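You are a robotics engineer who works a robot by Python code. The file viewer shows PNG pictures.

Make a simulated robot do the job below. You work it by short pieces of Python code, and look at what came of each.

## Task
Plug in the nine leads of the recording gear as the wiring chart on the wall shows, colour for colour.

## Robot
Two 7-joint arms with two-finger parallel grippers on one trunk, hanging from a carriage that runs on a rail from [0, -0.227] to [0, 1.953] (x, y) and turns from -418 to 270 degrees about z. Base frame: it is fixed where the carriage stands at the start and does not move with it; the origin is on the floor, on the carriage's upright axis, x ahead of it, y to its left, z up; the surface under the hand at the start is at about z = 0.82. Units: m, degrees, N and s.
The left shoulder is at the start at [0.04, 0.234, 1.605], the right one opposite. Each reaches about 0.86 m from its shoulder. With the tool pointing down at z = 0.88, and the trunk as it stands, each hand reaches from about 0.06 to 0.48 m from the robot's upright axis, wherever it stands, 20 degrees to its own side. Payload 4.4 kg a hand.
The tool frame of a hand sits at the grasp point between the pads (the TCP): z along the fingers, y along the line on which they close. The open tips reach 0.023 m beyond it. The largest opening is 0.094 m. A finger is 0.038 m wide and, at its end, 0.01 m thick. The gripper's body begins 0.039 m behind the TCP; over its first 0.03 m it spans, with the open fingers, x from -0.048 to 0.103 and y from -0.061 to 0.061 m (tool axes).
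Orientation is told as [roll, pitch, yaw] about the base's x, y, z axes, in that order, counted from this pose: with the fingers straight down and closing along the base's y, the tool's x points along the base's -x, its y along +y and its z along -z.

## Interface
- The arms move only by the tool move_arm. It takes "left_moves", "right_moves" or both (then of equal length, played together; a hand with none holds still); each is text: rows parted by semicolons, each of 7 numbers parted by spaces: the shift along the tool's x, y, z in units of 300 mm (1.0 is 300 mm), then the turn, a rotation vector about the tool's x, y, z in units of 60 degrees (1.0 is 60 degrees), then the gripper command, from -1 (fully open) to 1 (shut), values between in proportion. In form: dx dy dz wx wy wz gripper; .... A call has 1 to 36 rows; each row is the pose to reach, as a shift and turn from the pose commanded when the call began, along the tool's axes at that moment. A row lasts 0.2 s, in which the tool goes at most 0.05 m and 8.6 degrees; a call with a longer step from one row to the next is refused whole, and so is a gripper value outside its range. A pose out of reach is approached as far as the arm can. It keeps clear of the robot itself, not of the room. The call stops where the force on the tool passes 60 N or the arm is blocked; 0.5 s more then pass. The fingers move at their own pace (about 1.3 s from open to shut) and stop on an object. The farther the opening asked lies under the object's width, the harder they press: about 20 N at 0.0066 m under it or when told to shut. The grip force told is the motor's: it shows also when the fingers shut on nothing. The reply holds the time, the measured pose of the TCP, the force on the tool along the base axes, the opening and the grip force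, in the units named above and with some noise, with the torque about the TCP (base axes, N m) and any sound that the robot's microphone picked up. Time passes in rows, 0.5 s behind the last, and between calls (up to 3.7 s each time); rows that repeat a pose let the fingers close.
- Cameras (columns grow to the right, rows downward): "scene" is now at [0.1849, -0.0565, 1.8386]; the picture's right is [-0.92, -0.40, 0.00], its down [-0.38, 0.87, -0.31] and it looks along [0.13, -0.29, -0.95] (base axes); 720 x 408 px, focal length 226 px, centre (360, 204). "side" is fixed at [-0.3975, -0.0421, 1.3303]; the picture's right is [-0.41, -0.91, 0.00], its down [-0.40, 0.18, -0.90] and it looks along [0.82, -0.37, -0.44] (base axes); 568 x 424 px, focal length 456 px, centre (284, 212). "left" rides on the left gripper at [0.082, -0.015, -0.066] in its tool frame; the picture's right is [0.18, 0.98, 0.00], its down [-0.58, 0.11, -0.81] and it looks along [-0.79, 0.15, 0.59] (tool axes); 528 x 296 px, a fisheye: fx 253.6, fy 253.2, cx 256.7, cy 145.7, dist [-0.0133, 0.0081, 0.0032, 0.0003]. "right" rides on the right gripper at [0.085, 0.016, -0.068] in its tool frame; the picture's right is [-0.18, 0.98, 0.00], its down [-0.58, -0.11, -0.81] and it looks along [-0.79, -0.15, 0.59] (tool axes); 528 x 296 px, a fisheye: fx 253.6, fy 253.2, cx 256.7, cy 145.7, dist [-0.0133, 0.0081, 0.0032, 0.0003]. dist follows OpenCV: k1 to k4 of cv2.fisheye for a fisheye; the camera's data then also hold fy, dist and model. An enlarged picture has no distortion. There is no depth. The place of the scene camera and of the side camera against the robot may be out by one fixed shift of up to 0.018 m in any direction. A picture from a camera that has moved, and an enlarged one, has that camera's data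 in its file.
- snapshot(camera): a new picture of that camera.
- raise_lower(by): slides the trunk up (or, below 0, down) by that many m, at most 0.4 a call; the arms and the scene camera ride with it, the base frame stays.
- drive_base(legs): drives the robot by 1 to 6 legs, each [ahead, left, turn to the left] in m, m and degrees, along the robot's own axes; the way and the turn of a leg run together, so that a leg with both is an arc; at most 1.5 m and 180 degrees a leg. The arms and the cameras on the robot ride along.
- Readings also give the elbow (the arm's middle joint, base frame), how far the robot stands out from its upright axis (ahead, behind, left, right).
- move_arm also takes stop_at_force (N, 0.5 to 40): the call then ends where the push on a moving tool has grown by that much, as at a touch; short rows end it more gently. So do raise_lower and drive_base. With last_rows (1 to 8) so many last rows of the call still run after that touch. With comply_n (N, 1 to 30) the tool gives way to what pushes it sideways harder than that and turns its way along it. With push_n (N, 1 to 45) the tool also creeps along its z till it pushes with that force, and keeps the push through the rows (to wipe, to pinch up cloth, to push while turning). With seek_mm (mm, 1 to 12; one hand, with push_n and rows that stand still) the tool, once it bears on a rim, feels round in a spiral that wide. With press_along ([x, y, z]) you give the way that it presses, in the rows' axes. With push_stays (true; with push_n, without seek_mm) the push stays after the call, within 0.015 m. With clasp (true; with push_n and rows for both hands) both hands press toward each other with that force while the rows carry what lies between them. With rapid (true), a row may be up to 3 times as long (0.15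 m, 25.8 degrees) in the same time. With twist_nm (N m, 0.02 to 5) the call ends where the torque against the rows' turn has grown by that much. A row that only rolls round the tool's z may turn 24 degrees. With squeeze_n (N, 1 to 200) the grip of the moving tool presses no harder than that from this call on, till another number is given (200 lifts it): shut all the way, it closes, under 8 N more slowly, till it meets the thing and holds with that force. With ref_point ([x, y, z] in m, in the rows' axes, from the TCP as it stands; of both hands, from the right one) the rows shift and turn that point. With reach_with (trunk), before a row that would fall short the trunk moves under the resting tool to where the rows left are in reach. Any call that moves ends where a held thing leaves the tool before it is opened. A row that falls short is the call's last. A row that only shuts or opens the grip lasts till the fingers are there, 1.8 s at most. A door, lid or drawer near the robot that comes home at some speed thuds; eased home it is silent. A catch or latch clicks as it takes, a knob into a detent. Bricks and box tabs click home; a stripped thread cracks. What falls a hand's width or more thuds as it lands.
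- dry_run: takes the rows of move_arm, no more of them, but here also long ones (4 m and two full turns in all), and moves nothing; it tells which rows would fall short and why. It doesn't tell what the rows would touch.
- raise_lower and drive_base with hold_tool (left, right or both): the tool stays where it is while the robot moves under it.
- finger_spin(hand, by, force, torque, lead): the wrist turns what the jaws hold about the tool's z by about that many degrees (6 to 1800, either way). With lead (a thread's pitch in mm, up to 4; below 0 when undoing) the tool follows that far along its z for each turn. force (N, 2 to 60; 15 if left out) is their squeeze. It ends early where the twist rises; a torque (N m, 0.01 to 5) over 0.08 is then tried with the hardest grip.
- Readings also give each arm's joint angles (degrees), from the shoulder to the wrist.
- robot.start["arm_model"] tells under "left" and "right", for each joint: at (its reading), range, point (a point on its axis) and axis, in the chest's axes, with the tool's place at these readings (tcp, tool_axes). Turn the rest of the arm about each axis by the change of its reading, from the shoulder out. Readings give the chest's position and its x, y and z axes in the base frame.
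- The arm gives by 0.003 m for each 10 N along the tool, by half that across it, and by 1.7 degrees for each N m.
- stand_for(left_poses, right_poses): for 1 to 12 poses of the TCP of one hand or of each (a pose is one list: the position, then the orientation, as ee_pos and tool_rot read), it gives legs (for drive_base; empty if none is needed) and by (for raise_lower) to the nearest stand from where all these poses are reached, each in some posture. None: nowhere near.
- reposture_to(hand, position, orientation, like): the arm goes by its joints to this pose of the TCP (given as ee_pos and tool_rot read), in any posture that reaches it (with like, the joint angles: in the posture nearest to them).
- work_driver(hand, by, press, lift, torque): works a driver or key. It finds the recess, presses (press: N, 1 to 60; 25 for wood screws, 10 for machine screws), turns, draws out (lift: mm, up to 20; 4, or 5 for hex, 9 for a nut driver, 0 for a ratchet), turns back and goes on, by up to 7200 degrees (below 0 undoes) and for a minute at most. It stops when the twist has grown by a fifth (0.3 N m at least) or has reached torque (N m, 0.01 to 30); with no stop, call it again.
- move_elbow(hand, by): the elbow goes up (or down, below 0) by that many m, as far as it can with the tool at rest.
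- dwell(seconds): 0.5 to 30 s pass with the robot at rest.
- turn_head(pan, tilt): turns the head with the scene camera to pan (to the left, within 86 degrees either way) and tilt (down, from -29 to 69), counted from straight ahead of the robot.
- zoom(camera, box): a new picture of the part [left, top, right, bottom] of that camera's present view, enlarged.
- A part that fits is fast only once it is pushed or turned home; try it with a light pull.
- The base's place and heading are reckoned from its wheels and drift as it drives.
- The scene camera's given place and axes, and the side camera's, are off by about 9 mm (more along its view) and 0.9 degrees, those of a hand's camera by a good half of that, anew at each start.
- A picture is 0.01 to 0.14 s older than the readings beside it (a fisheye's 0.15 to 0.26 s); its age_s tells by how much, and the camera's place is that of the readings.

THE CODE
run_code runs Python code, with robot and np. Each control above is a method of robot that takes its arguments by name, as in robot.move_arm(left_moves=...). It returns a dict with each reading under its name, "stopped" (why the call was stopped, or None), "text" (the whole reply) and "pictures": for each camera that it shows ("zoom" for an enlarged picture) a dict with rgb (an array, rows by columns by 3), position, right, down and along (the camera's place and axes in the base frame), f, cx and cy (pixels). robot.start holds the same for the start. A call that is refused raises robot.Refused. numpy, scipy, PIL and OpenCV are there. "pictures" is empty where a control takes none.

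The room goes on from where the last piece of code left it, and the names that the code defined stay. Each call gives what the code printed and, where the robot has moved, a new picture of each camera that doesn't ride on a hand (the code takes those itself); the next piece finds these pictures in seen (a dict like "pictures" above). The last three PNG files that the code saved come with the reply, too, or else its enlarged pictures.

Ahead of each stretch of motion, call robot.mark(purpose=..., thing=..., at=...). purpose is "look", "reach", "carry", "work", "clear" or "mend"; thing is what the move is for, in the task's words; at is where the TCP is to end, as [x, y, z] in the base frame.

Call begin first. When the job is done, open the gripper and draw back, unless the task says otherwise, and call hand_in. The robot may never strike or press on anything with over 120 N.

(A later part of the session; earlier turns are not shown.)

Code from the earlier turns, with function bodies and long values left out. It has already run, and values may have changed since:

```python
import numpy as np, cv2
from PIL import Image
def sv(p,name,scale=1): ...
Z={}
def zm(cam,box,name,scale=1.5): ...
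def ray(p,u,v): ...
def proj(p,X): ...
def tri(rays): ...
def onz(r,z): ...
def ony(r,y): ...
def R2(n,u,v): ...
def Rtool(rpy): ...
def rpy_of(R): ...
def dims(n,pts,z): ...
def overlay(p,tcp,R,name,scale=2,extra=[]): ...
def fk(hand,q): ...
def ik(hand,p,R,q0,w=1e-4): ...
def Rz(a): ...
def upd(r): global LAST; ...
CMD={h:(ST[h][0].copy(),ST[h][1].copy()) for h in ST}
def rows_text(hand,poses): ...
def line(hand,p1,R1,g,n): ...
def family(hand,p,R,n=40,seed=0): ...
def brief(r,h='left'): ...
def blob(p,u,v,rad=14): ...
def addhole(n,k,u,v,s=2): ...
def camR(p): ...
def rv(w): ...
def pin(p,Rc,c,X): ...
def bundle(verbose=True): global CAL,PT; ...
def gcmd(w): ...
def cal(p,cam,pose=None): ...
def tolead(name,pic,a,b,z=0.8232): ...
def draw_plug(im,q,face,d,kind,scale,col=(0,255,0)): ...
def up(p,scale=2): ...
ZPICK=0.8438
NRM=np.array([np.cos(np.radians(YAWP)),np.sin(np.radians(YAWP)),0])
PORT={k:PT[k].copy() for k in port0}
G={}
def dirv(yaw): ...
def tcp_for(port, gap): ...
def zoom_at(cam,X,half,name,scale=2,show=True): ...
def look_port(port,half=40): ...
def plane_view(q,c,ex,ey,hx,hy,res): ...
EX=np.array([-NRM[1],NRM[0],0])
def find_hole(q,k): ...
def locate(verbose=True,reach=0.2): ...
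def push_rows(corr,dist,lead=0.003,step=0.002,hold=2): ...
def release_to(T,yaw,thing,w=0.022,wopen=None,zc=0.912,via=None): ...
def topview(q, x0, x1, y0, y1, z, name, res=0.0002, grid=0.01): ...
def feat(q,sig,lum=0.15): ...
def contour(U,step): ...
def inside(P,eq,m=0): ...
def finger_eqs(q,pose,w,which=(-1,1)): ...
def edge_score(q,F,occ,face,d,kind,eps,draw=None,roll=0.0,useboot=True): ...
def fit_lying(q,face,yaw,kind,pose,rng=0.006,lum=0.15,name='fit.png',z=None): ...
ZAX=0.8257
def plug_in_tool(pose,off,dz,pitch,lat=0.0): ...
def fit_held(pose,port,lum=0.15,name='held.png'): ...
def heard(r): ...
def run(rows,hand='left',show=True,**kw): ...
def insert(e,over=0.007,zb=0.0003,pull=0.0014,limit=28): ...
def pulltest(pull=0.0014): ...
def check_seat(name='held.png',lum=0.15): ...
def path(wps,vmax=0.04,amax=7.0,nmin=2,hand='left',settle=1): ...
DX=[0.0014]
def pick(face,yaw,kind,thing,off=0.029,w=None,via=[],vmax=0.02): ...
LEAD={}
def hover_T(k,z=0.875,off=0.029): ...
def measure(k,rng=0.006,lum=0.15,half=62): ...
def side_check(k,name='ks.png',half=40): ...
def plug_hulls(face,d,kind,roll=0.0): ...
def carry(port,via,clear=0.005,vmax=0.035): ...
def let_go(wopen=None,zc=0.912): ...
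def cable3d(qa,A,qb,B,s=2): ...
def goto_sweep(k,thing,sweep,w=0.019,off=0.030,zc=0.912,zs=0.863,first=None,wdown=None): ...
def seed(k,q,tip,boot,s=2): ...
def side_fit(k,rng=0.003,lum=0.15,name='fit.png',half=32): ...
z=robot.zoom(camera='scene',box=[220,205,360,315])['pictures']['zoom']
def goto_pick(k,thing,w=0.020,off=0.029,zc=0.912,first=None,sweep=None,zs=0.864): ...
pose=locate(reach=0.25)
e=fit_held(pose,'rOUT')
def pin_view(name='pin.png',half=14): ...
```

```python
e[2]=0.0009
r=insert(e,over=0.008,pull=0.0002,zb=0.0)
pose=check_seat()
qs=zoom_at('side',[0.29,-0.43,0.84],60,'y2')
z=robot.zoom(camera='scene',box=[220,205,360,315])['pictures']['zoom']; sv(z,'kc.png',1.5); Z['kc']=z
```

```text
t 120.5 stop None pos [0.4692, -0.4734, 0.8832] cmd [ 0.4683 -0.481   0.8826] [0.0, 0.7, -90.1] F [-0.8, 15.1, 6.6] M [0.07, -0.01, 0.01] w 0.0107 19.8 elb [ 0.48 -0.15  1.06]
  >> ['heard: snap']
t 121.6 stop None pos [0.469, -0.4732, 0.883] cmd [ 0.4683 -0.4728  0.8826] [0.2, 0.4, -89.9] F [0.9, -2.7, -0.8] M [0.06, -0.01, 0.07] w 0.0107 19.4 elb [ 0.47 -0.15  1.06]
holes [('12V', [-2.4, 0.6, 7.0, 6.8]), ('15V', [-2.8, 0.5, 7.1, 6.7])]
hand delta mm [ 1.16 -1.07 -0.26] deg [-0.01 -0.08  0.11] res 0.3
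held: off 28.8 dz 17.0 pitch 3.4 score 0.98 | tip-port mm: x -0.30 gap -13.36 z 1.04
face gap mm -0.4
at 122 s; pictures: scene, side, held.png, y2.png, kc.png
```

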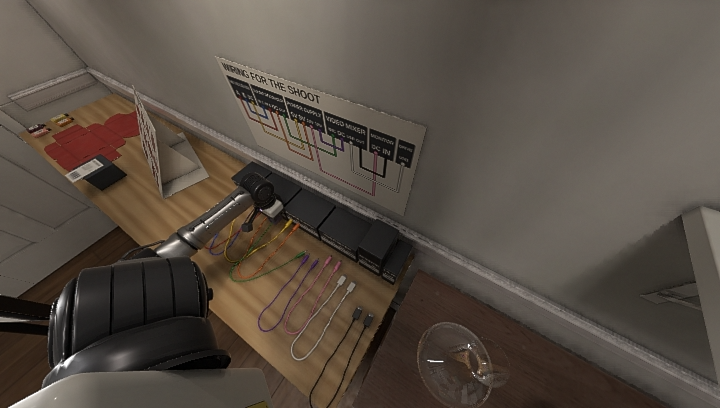

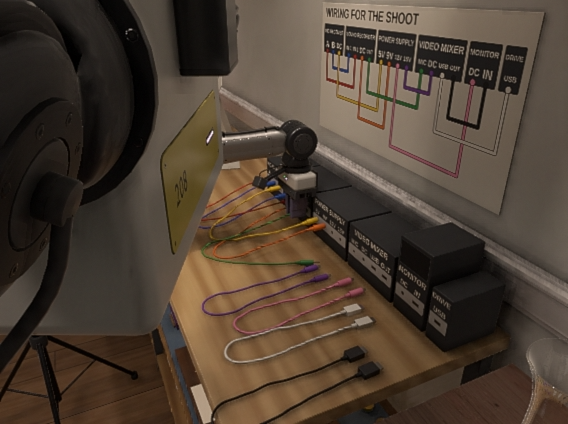

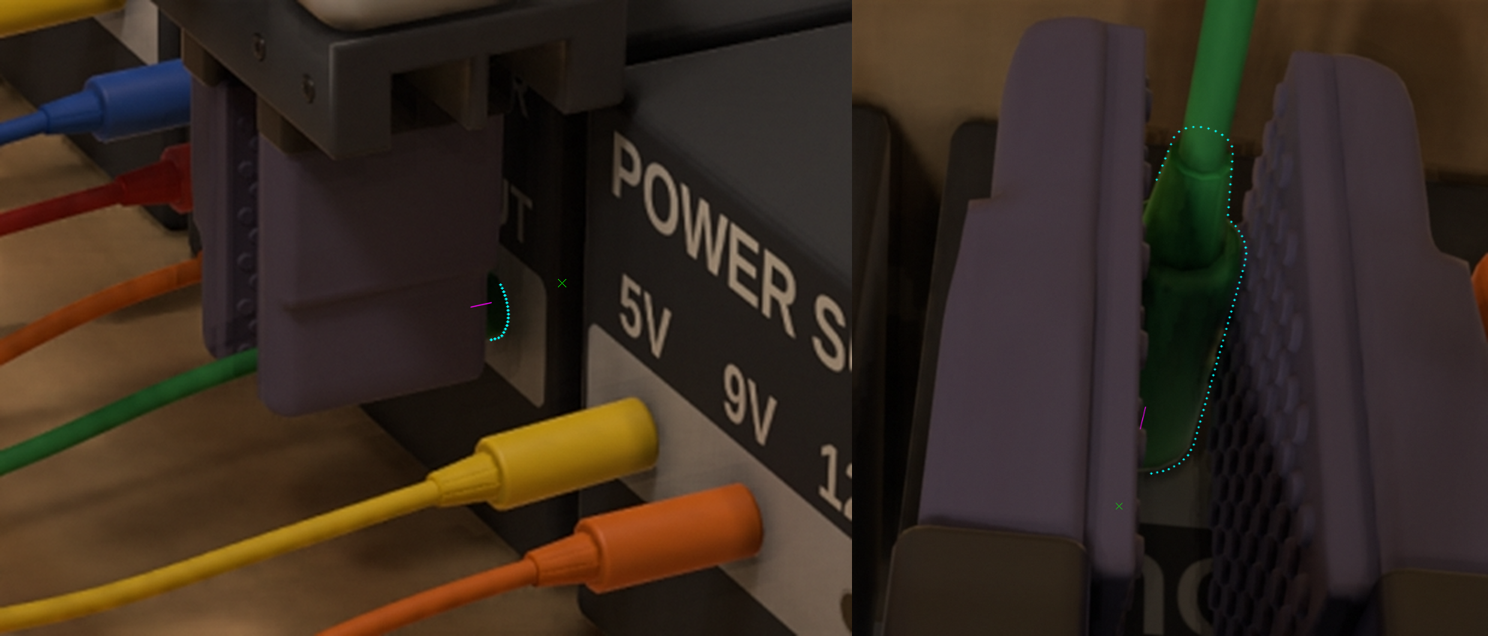

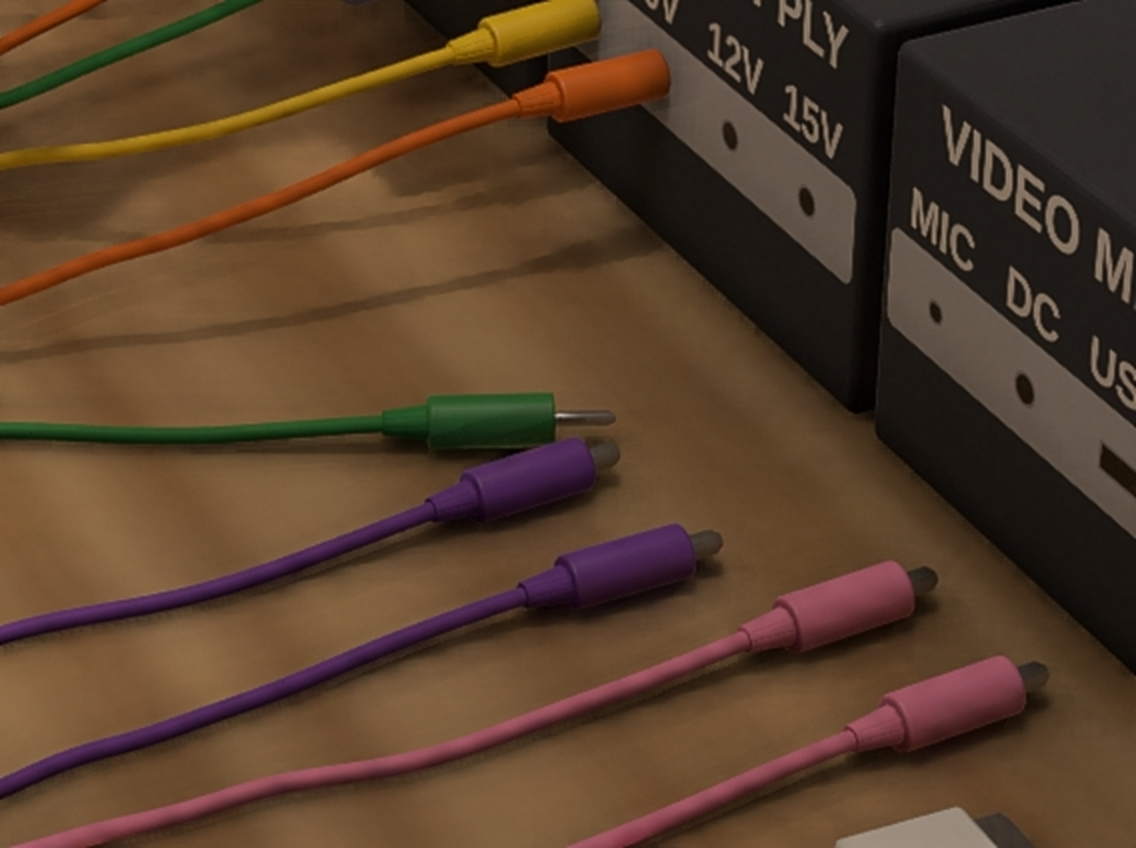

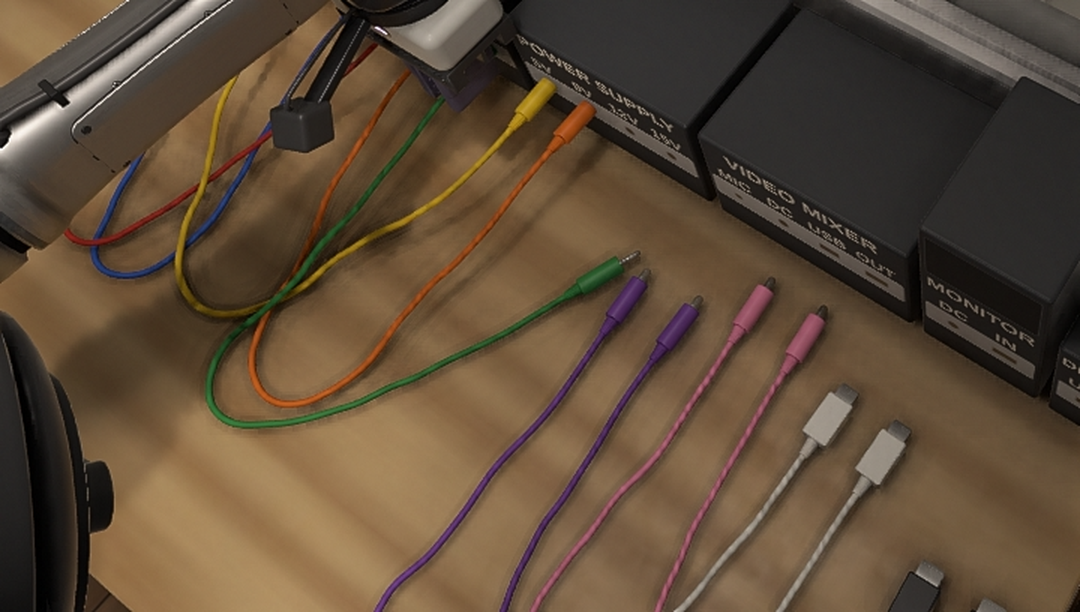

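```python
seed('gr2',qs,(615,417),(384,422)); side_fit('gr2',name=None); side_fit('pu1',name=None); side_fit('pu2',name=None)
DX[0]=0.0003
def goto_hover(k,thing,w=0.020,off=0.029,zc=0.912,zh=0.862,first=None,settle=2):
    f,yaw,kind=LEAD[k]; T=f-dirv(yaw)*off; T[0]-=DX[0]; rp=[0,0,yaw]
    via=let_go(zc=zc) if first is None else first
    P=CMD['left'][0]; S=T; y0=rpy_of(CMD['left'][1])[2]; D=np.linalg.norm((S-P)[:2])
    for t in ([0.5] if 0.05<D<0.1 else [0.25,0.75] if D>=0.1 else []):
        m=P+(S-P)*t; via+=[(np.array([m[0],m[1],zc+0.002]),[0,0,y0+(yaw-y0)*t],w)]
    via+=[(np.array([S[0],S[1],zc-0.012]),rp,w),(np.array([S[0],S[1],zh]),rp,w)]
    robot.mark(purpose='reach',thing=thing,at=[float(T[0]),float(T[1]),ZPICK])
    return run(path(via,vmax=0.035,settle=settle))
r=goto_hover('pu1','purple lead, first plug',w=0.017,off=0.032)
f,yaw,kind=measure('pu1',rng=0.003); side_check('pu1',half=45)
```

```text
gr2 len 51.7 (array([ 0.313 , -0.4393,  0.8257]), np.float64(-112.75623841932448))
lying fit: face [ 0.3127 -0.4384  0.8257] yaw -113.3 shift [-0.3  0.8 -0.5] score 0.551
lying fit: face [ 0.2949 -0.4361  0.8257] yaw -86.1 shift [-0.2  0.5 -0.2] score 0.599
lying fit: face [ 0.2561 -0.4392  0.8257] yaw -89.4 shift [-0.1  1.1 -0.4] score 0.527
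t 125.5 stop None pos [0.2931, -0.4027, 0.8613] cmd [ 0.2924 -0.4042  0.862 ] [0.2, 0.1, -86.2] F [-0.4, -0.3, -0.4] M [0.02, 0.02, 0.01] w 0.0168 0.0 elb [ 0.43 -0.11  1.02]
holes [('vUSB', [-0.8, 0.1, 13.6, 5.9]), ('vOUT', [-0.9, -0.1, 15.7, 6.0]), ('oDC', [-0.9, -0.3, 7.0, 6.8])]
hand delta mm [ 0.68 -0.31  0.17] deg [-0.01 -0.16 -0.  ] res 0.6
lying fit: face [ 0.2945 -0.4359  0.8257] yaw -86.5 shift [-0.4  0.2 -0.4] score 0.566
at 126 s; pictures: scene, side, fit.png, ks.png
```

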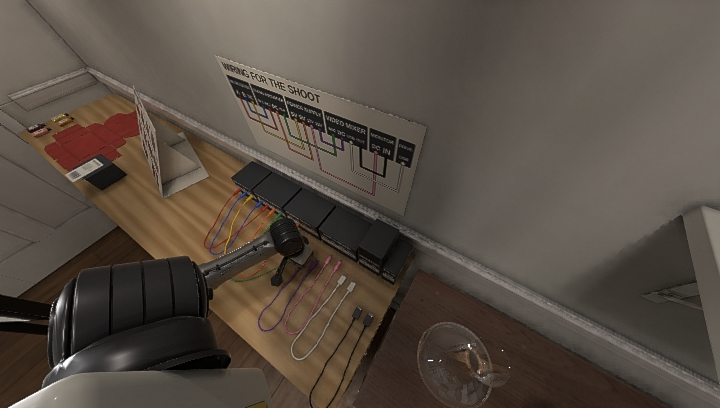

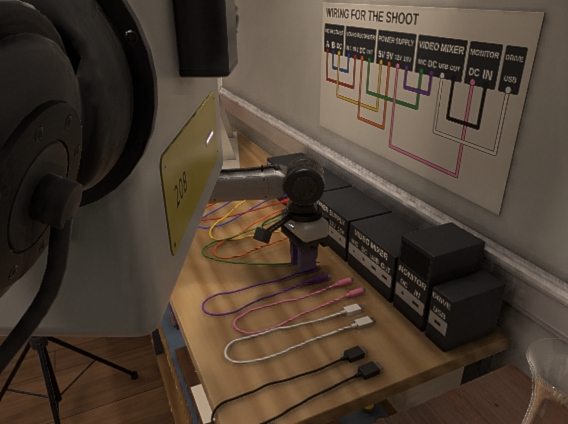

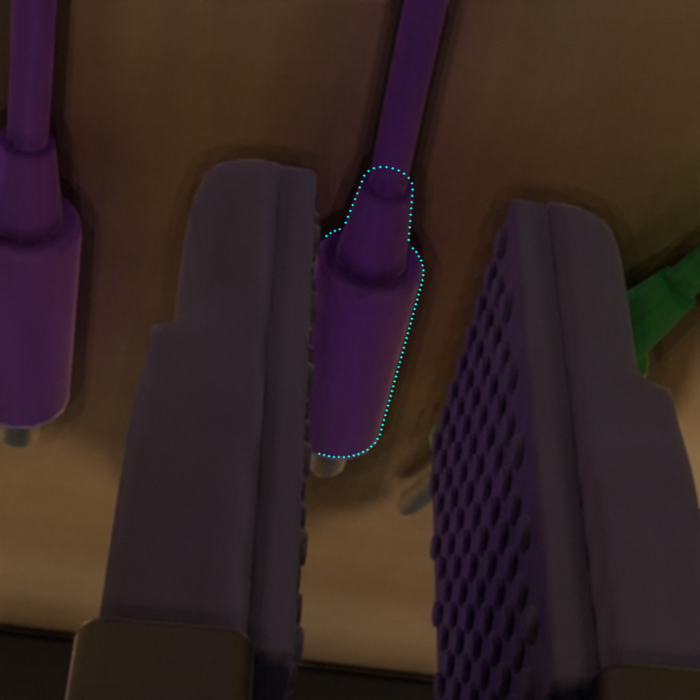

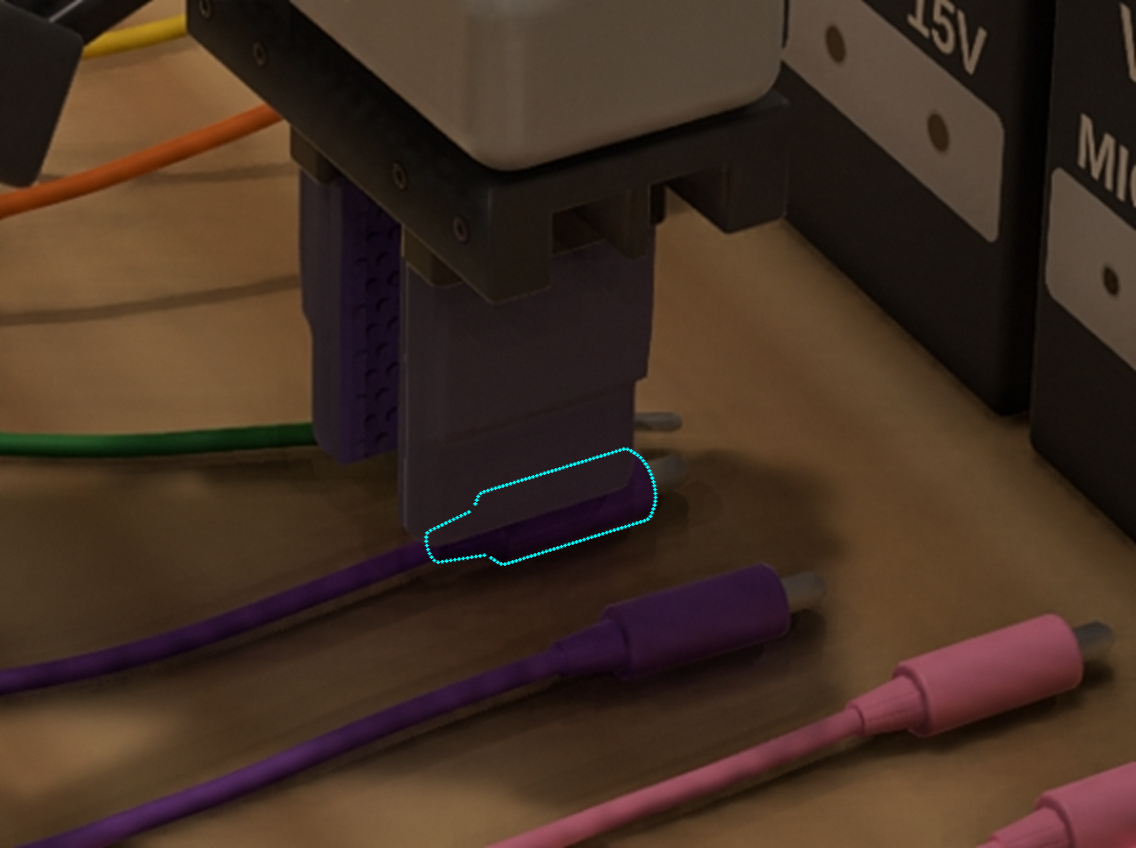

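```python
DX[0]=0.0009
r=pick(f,yaw,'dc','purple lead, first plug',off=0.032); G['dz']=0.0181; G['dx']=-0.0005
r=carry('15V',[[0.295,-0.412,0.868],[0.310,-0.442,0.884]])
pose=locate(); e=fit_held(pose,'15V'); pin_view()
```

```text
t 127.2 stop None pos [0.2922, -0.4029, 0.8442] cmd [ 0.2916 -0.4039  0.8438] [0.2, 0.1, -86.6] F [0.2, -0.3, 0.3] M [0.0, 0.04, 0.01] w 0.0108 20.5 elb [ 0.43 -0.11  1.02]
t 129.1 stop None pos [0.3143, -0.4574, 0.8843] cmd [ 0.314  -0.4579  0.8832] [0.1, 0.2, -89.6] F [0.4, -0.9, -0.9] M [-0.02, -0.04, 0.01] w 0.0108 20.4 elb [ 0.45 -0.16  1.03]
holes [('MIC', [-0.3, 0.7, 4.8, 4.6]), ('vDC', [-0.4, 0.7, 7.0, 6.9]), ('vUSB', [-0.5, 0.7, 13.7, 5.9]), ('vOUT', [-0.9, 0.7, 15.7, 5.9])]
hand delta mm [ 0.02 -0.5   0.32] deg [-0.02 -0.03  0.08] res 0.5
held: off 31.8 dz 17.3 pitch 1.9 score 0.97 | tip-port mm: x -0.42 gap 4.05 z 1.38
at 129 s; pictures: scene, side, held.png, pin.png
```

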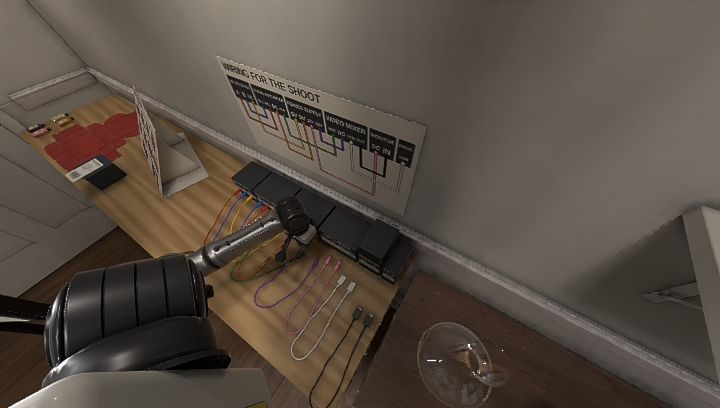

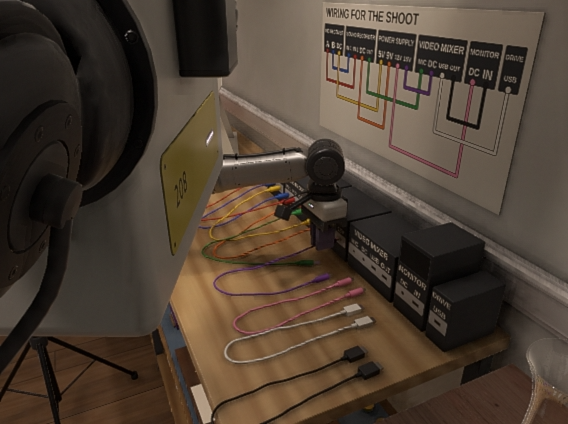

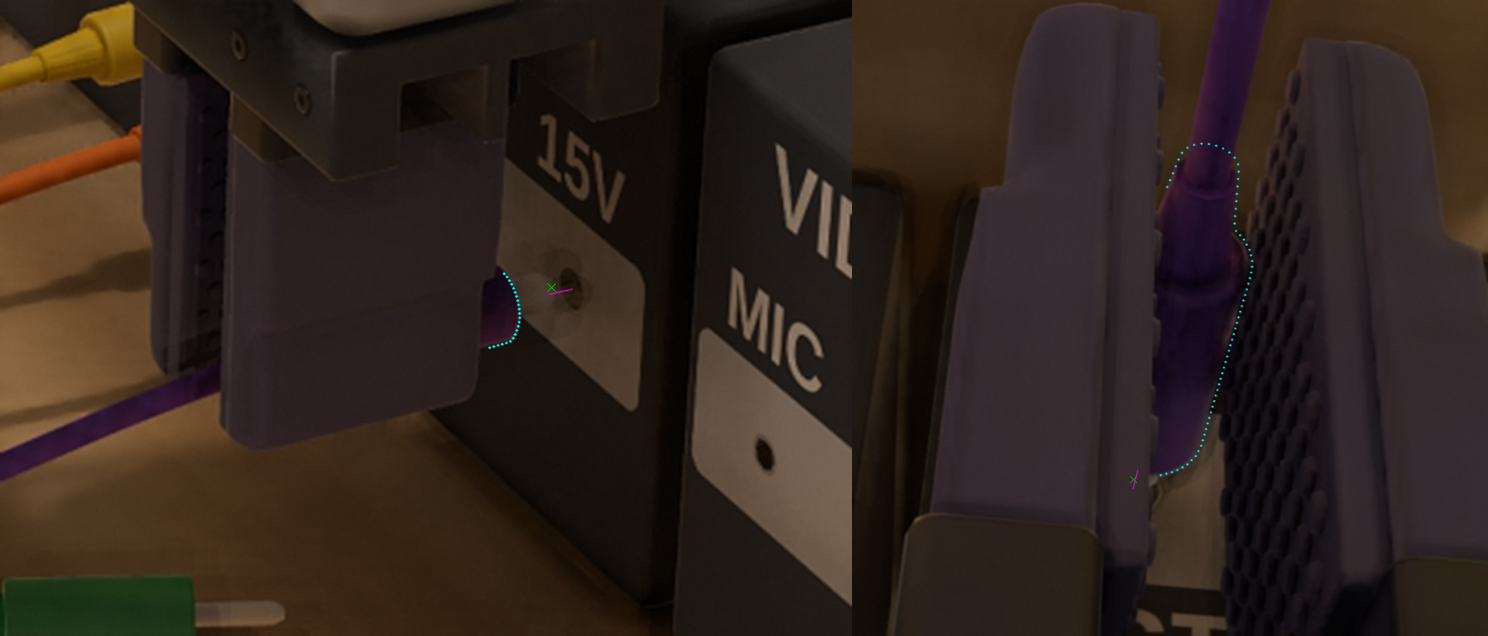

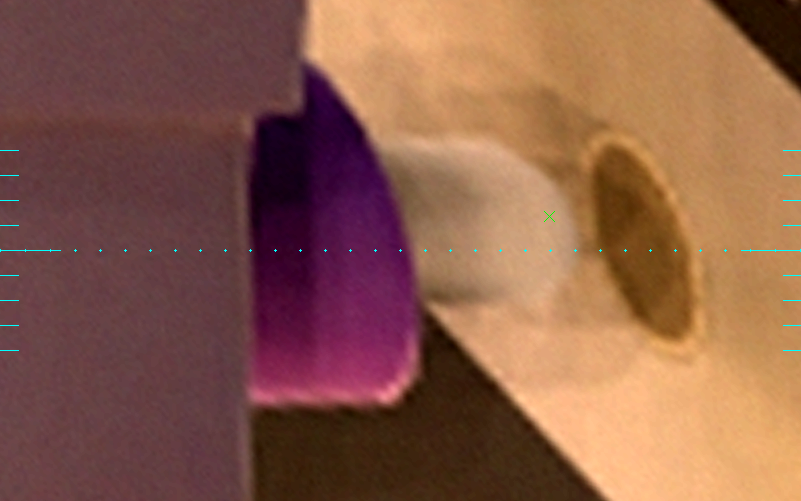

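```python
e[2]=0.0011
r=insert(e,over=0.0075,pull=0.0005,zb=0.0)
pose=check_seat()
qs=zoom_at('side',[0.29,-0.42,0.84],60,'y2')
zoom_at('left',[0.31,-0.43,0.84],70,'y1',show=False); qy=cal(Z['y1'],'left',pose); sv(qy,'y1.png',2)
```

```text
t 131.7 stop None pos [0.3135, -0.4703, 0.882] cmd [ 0.3145 -0.4779  0.8821] [-0.2, 0.9, -90.0] F [-1.8, 14.7, 4.9] M [0.13, 0.04, -0.06] w 0.0107 19.5 elb [ 0.45 -0.18  1.03]
  >> ['heard: snap']
t 132.8 stop None pos [0.3134, -0.4701, 0.8817] cmd [ 0.3145 -0.4699  0.8821] [-0.1, 0.3, -89.9] F [-3.0, -1.6, -1.2] M [0.04, 0.07, -0.07] w 0.0107 19.9 elb [ 0.44 -0.17  1.02]
holes [('MIC', [-0.2, 0.5, 4.9, 4.7]), ('vDC', [-0.5, 0.5, 7.1, 6.9]), ('vUSB', [-0.8, 0.6, 13.6, 5.8]), ('vOUT', [-1.1, 0.5, 15.8, 6.0])]
hand delta mm [-0.07 -0.79 -0.05] deg [-0.01 -0.05  0.08] res 0.2
held: off 32.3 dz 16.8 pitch 3.8 score 0.97 | tip-port mm: x -0.08 gap -8.86 z 0.76
face gap mm -0.4
at 133 s; pictures: scene, side, held.png, y2.png, y1.png
```

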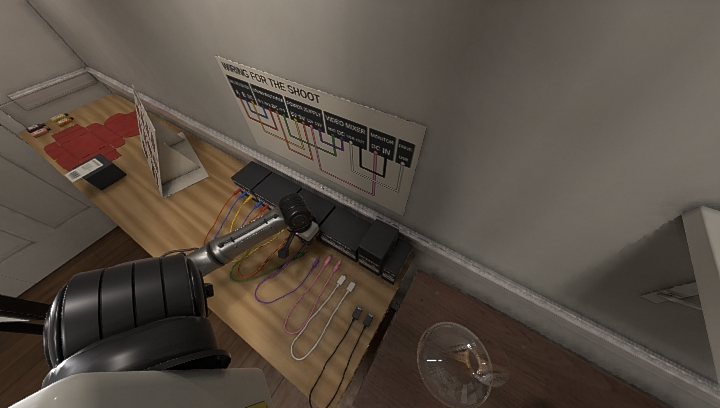

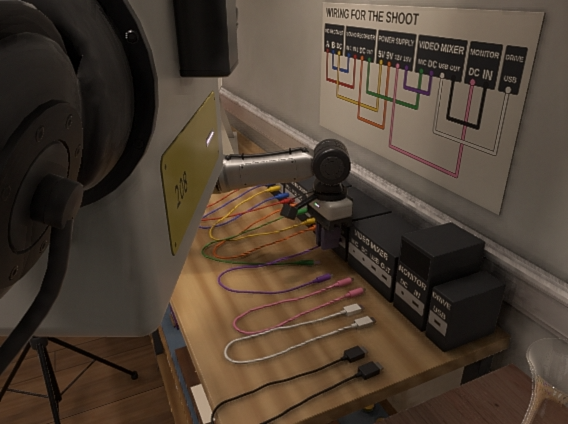

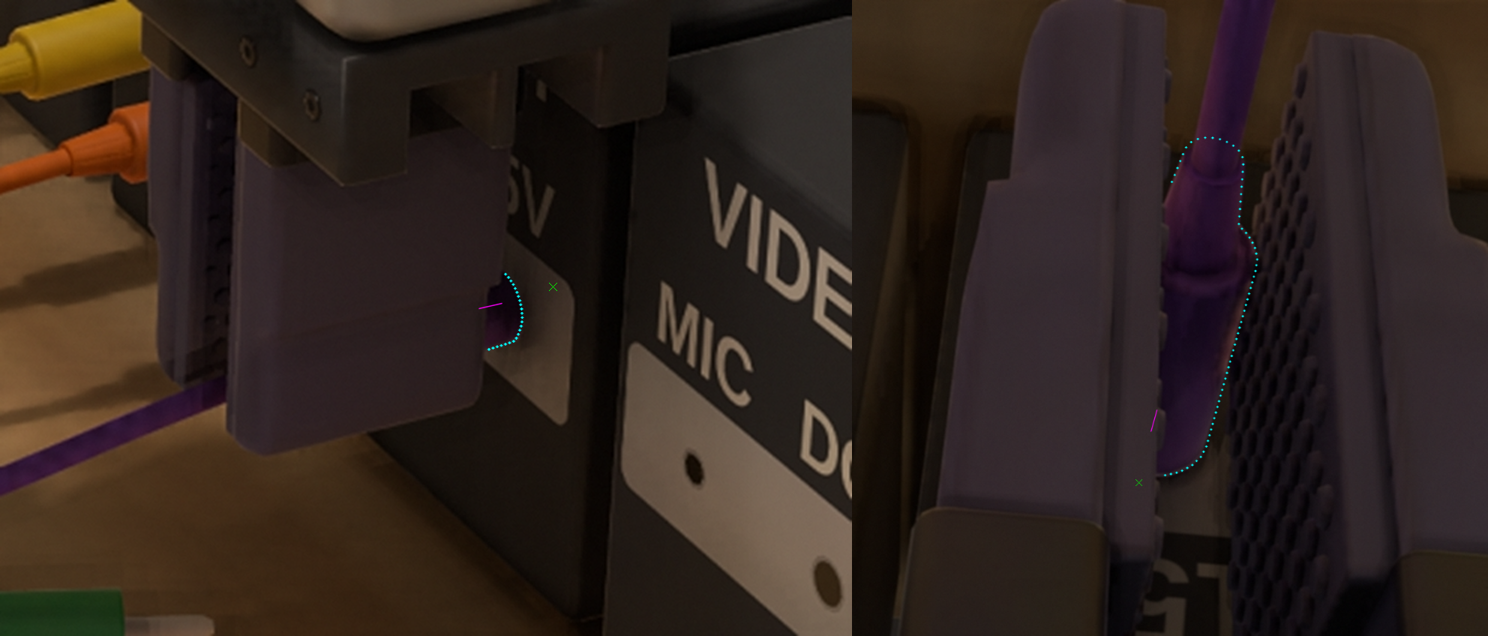

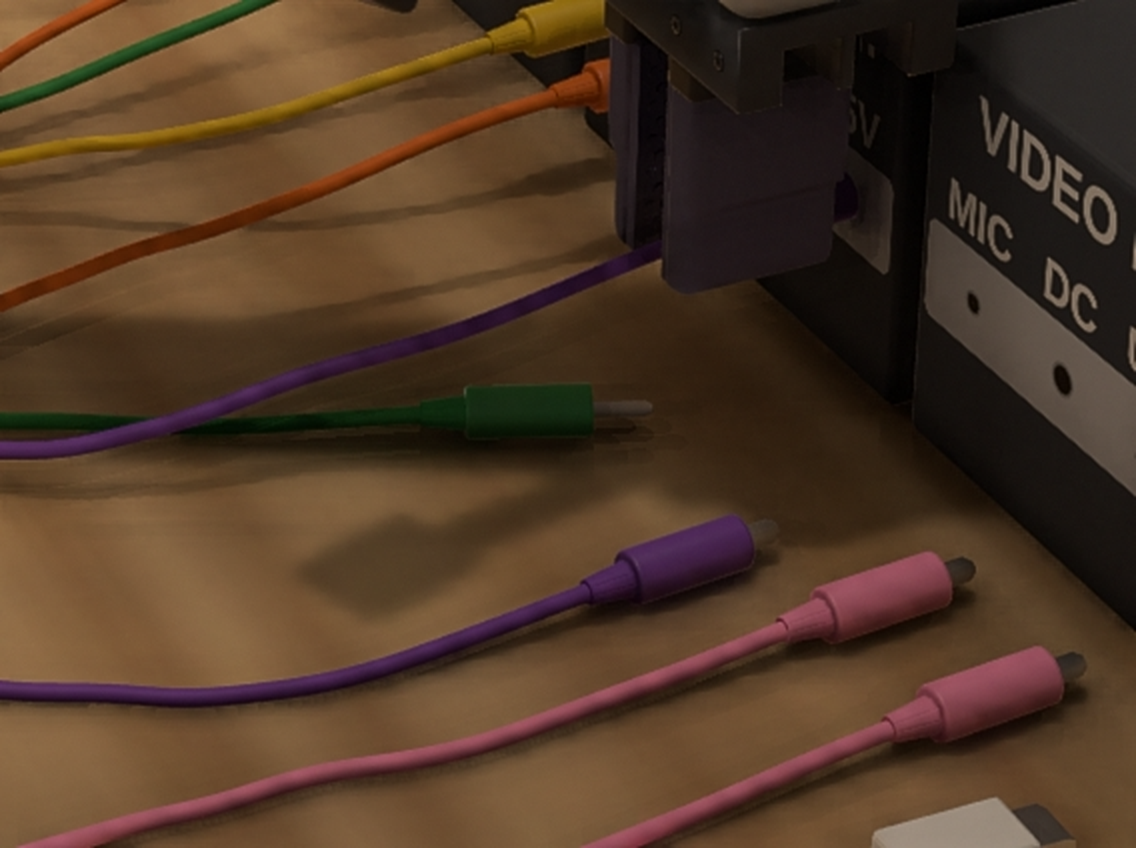

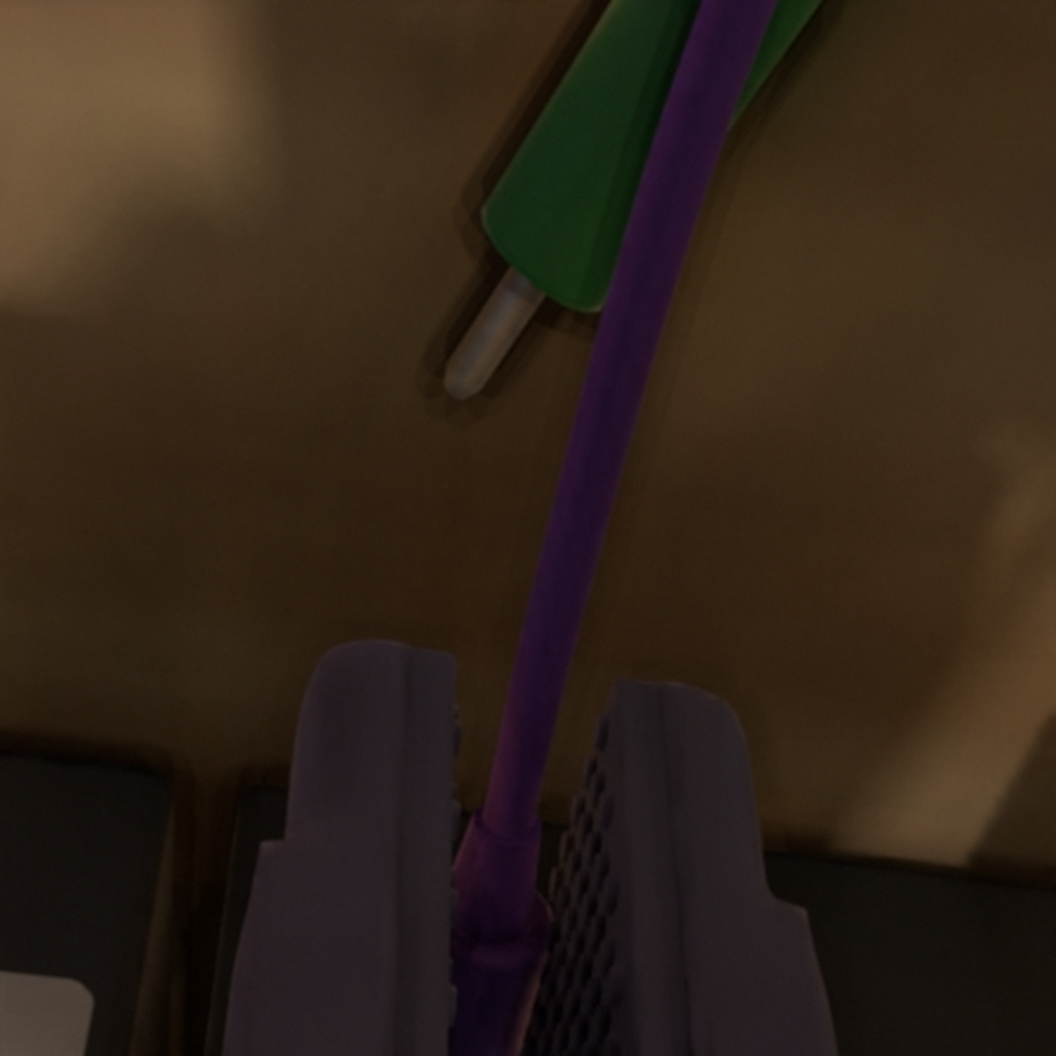

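```python
print(cable3d(qs,[(650,253),(560,290),(450,332),(350,362)],qy,[(512,810),(540,650),(580,480),(640,290),(700,100),(740,0)]))
side_fit('gr2',name=None)
DX[0]=0.0005
r=goto_sweep('gr2','green lead, second plug',+0.025,w=0.019,off=0.030,zc=0.908,zs=0.862)
f,yaw,kind=measure('gr2',rng=0.003); side_check('gr2',half=55)
```

```text
[[ 0.314  -0.4526  0.8621  0.    ]
 [ 0.3148 -0.4307  0.8578  0.    ]
 [ 0.3184 -0.4077  0.8516  0.002 ]
 [ 0.3211 -0.3967  0.8495  0.0134]]
lying fit: face [ 0.313  -0.4385  0.8257] yaw -112.4 shift [ 0.3 -0.1  0.9] score 0.536
t 136.6 stop None pos [0.3229, -0.4103, 0.8627] cmd [ 0.324  -0.4108  0.862 ] [0.0, 0.1, -112.2] F [-0.3, -0.8, 0.5] M [0.04, -0.01, 0.03] w 0.0198 0.0 elb [ 0.47 -0.12  1.06]
holes []
hand delta mm [0. 0. 0.] deg [0. 0. 0.] res None
lying fit: face [ 0.3097 -0.4382  0.8257] yaw -113.2 shift [-3.4  0.3 -0.9] score 0.548
at 137 s; pictures: scene, side, fit.png, ks.png
```

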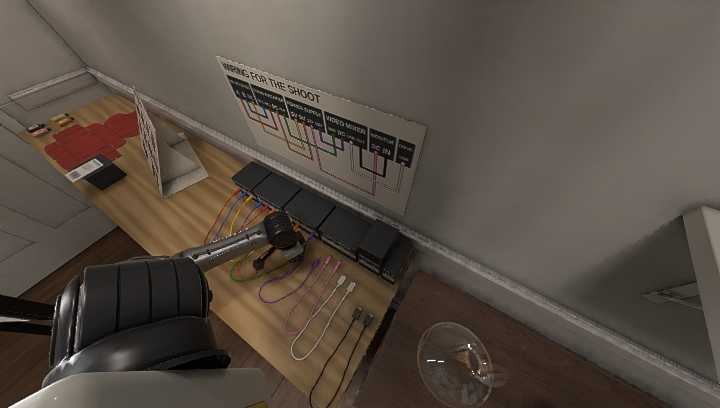

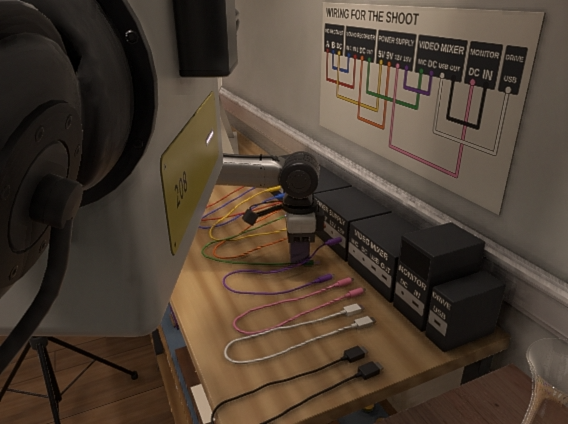

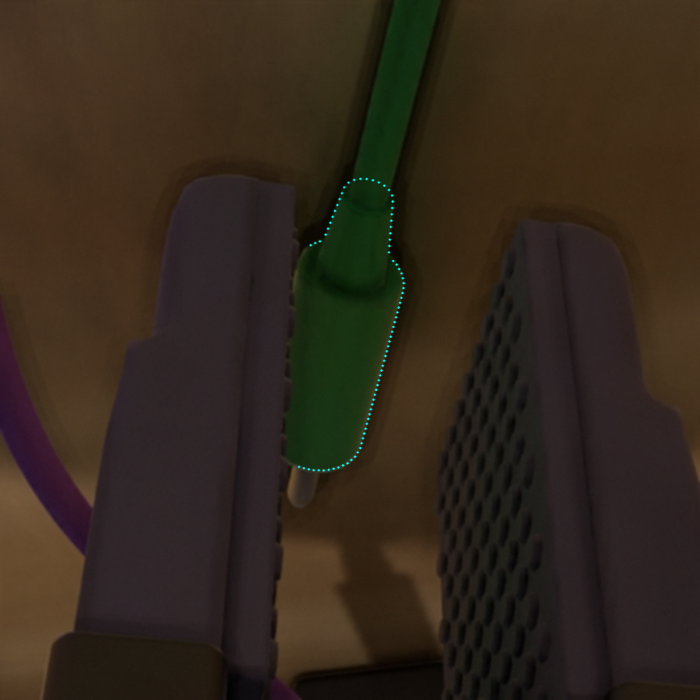

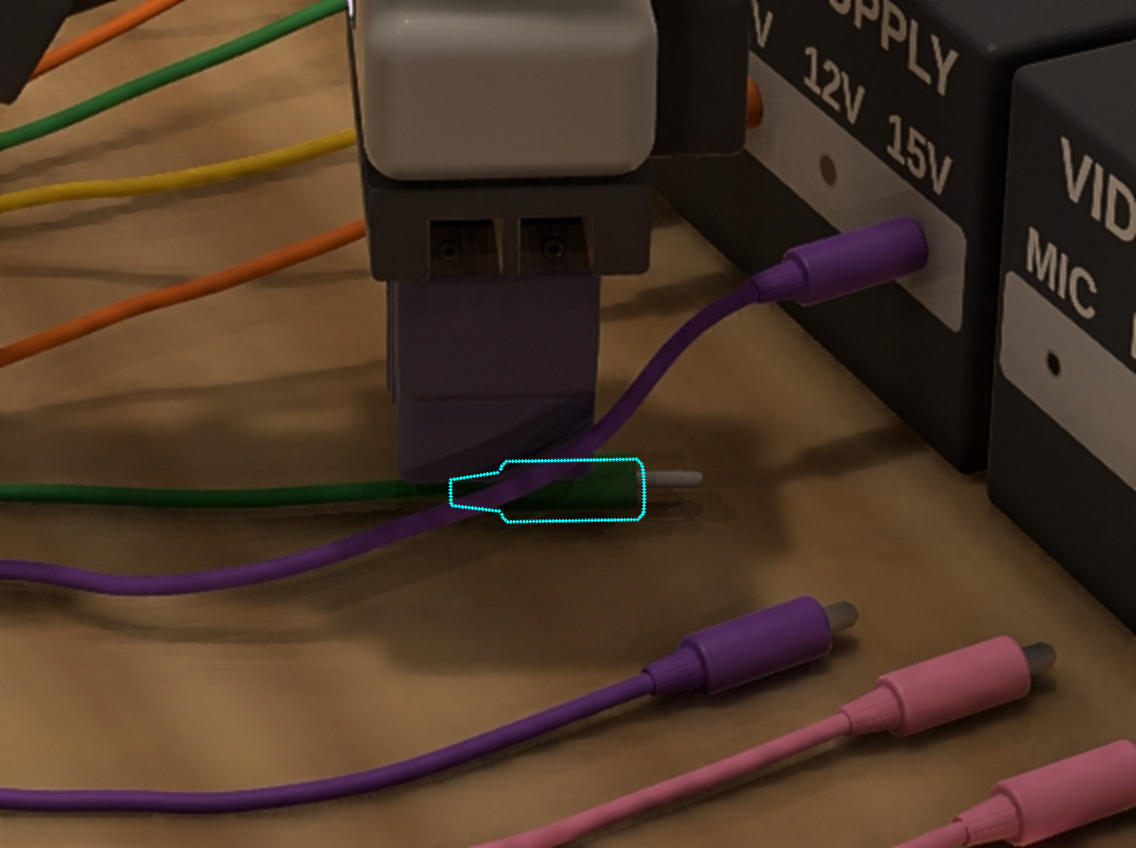

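```python
r=pick(np.array([0.3126,-0.4385,ZAX]),-112.8,'jack','green lead, second plug',off=0.030); G['dz']=0.0178; G['dx']=0.0
r=carry('MIC',[[0.332,-0.412,0.872],[0.328,-0.420,0.903],[0.292,-0.436,0.912],[0.264,-0.447,0.902]])
pose=locate(); e=fit_held(pose,'MIC'); pin_view()
```

```text
t 138.3 stop None pos [0.3249, -0.4095, 0.8434] cmd [ 0.3237 -0.4108  0.8438] [0.0, 0.2, -112.9] F [-0.5, 1.4, 0.3] M [0.02, -0.02, 0.01] w 0.0109 20.1 elb [ 0.47 -0.12  1.06]
t 141.0 stop None pos [0.2624, -0.4558, 0.8819] cmd [ 0.2613 -0.4555  0.8828] [-0.3, 0.1, -89.9] F [0.2, 0.9, 0.3] M [0.0, 0.0, 0.0] w 0.0109 19.7 elb [ 0.43 -0.18  1.02]
holes [('12V', [-1.1, -1.1, 6.9, 6.8]), ('vDC', [-0.9, -0.5, 6.9, 6.8]), ('vUSB', [-1.0, -0.3, 13.6, 5.9]), ('vOUT', [-1.0, -0.2, 15.6, 6.0]), ('oDC', [-1.1, 0.1, 7.1, 6.9]), ('oIN', [-1.3, 0.2, 15.7, 5.8])]
hand delta mm [ 0.86  0.07 -0.62] deg [0.02 0.2  0.12] res 0.7
held: off 31.2 dz 18.3 pitch 0.5 score 1.08 | tip-port mm: x 0.89 gap 3.14 z -0.98
at 141 s; pictures: scene, side, held.png, pin.png
```

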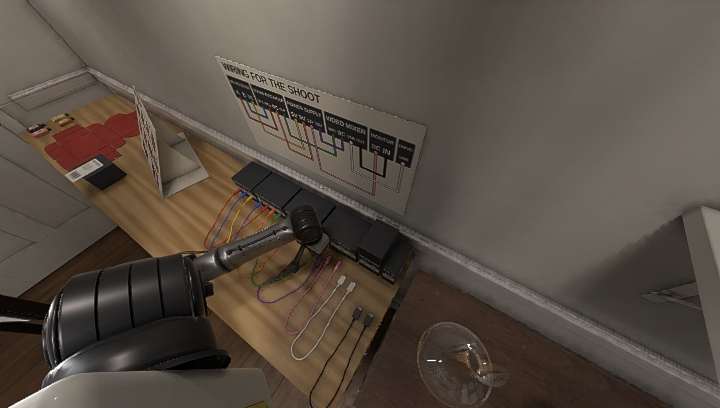

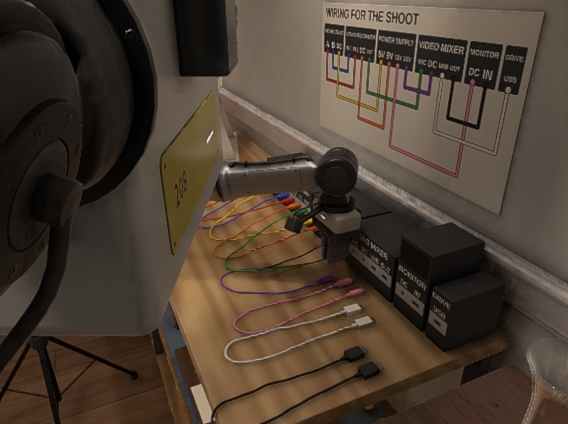

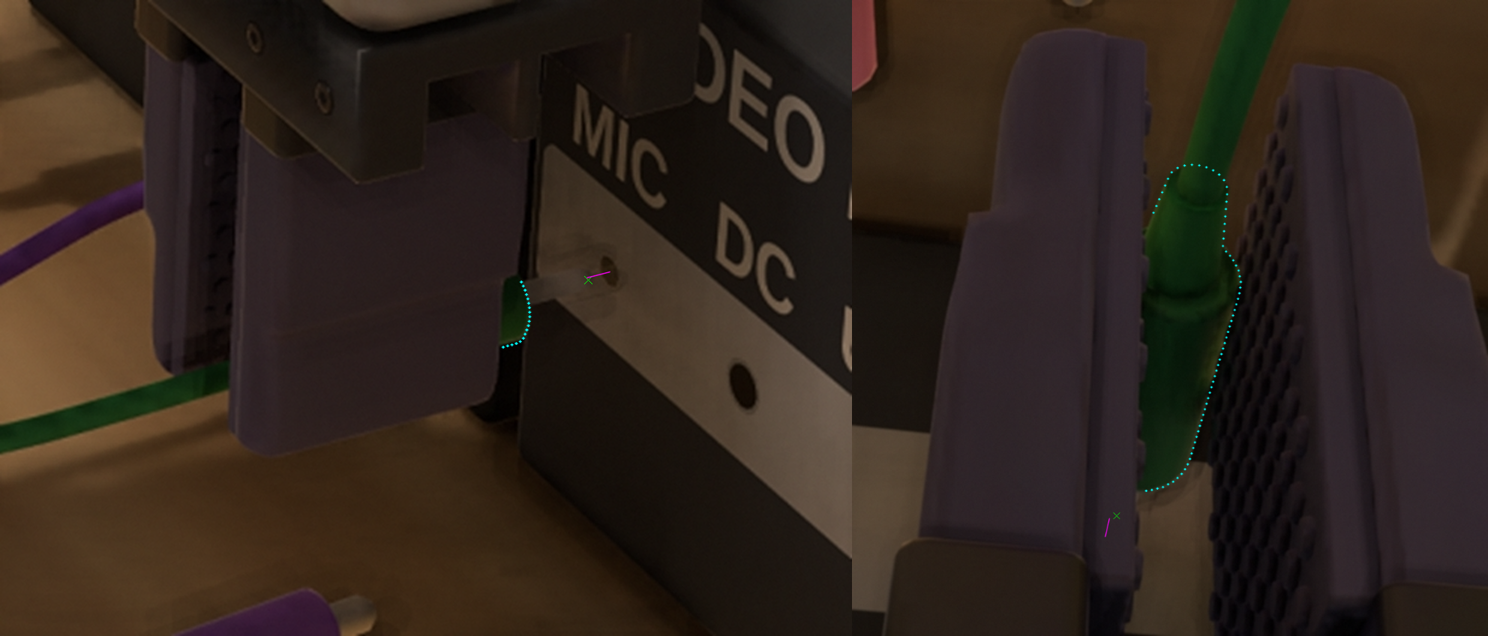

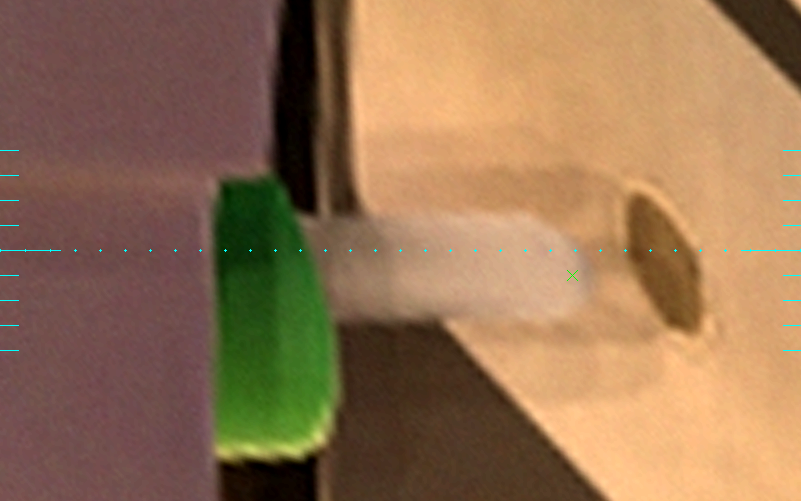

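```python
e[2]=-0.0007
r=insert(e,over=0.008,pull=0.0002,zb=0.0)
pose=check_seat()
qs=zoom_at('side',[0.23,-0.43,0.84],66,'y2')
zoom_at('left',[0.235,-0.45,0.84],80,'y1',show=False); qy=cal(Z['y1'],'left',pose); sv(qy,'y1.png',2)
```

```text
t 144.0 stop None pos [0.2606, -0.4713, 0.8836] cmd [ 0.2605 -0.4797  0.8835] [0.0, 0.7, -89.8] F [-0.1, 15.1, 2.4] M [0.11, -0.05, 0.03] w 0.0109 19.9 elb [ 0.43 -0.2   1.02]
  >> ['heard: snap']
t 145.1 stop None pos [0.2605, -0.4712, 0.8833] cmd [ 0.2605 -0.4715  0.8835] [0.0, 0.1, -89.8] F [1.6, -3.1, -3.8] M [0.11, -0.01, 0.01] w 0.0109 20.4 elb [ 0.43 -0.19  1.02]
holes [('12V', [-0.4, 0.3, 7.0, 6.9]), ('vDC', [-1.0, 0.3, 6.9, 6.7]), ('vUSB', [-1.4, 0.3, 13.7, 5.9]), ('vOUT', [-1.7, 0.2, 15.8, 6.0]), ('oDC', [-2.3, 0.2, 7.1, 6.9])]
hand delta mm [ 0.81 -0.87 -0.35] deg [-0.   -0.11  0.13] res 0.4
held: off 31.1 dz 17.8 pitch 1.6 score 1.07 | tip-port mm: x 0.05 gap -13.57 z 0.69
face gap mm -0.6
at 145 s; pictures: scene, side, held.png, y2.png, y1.png
```

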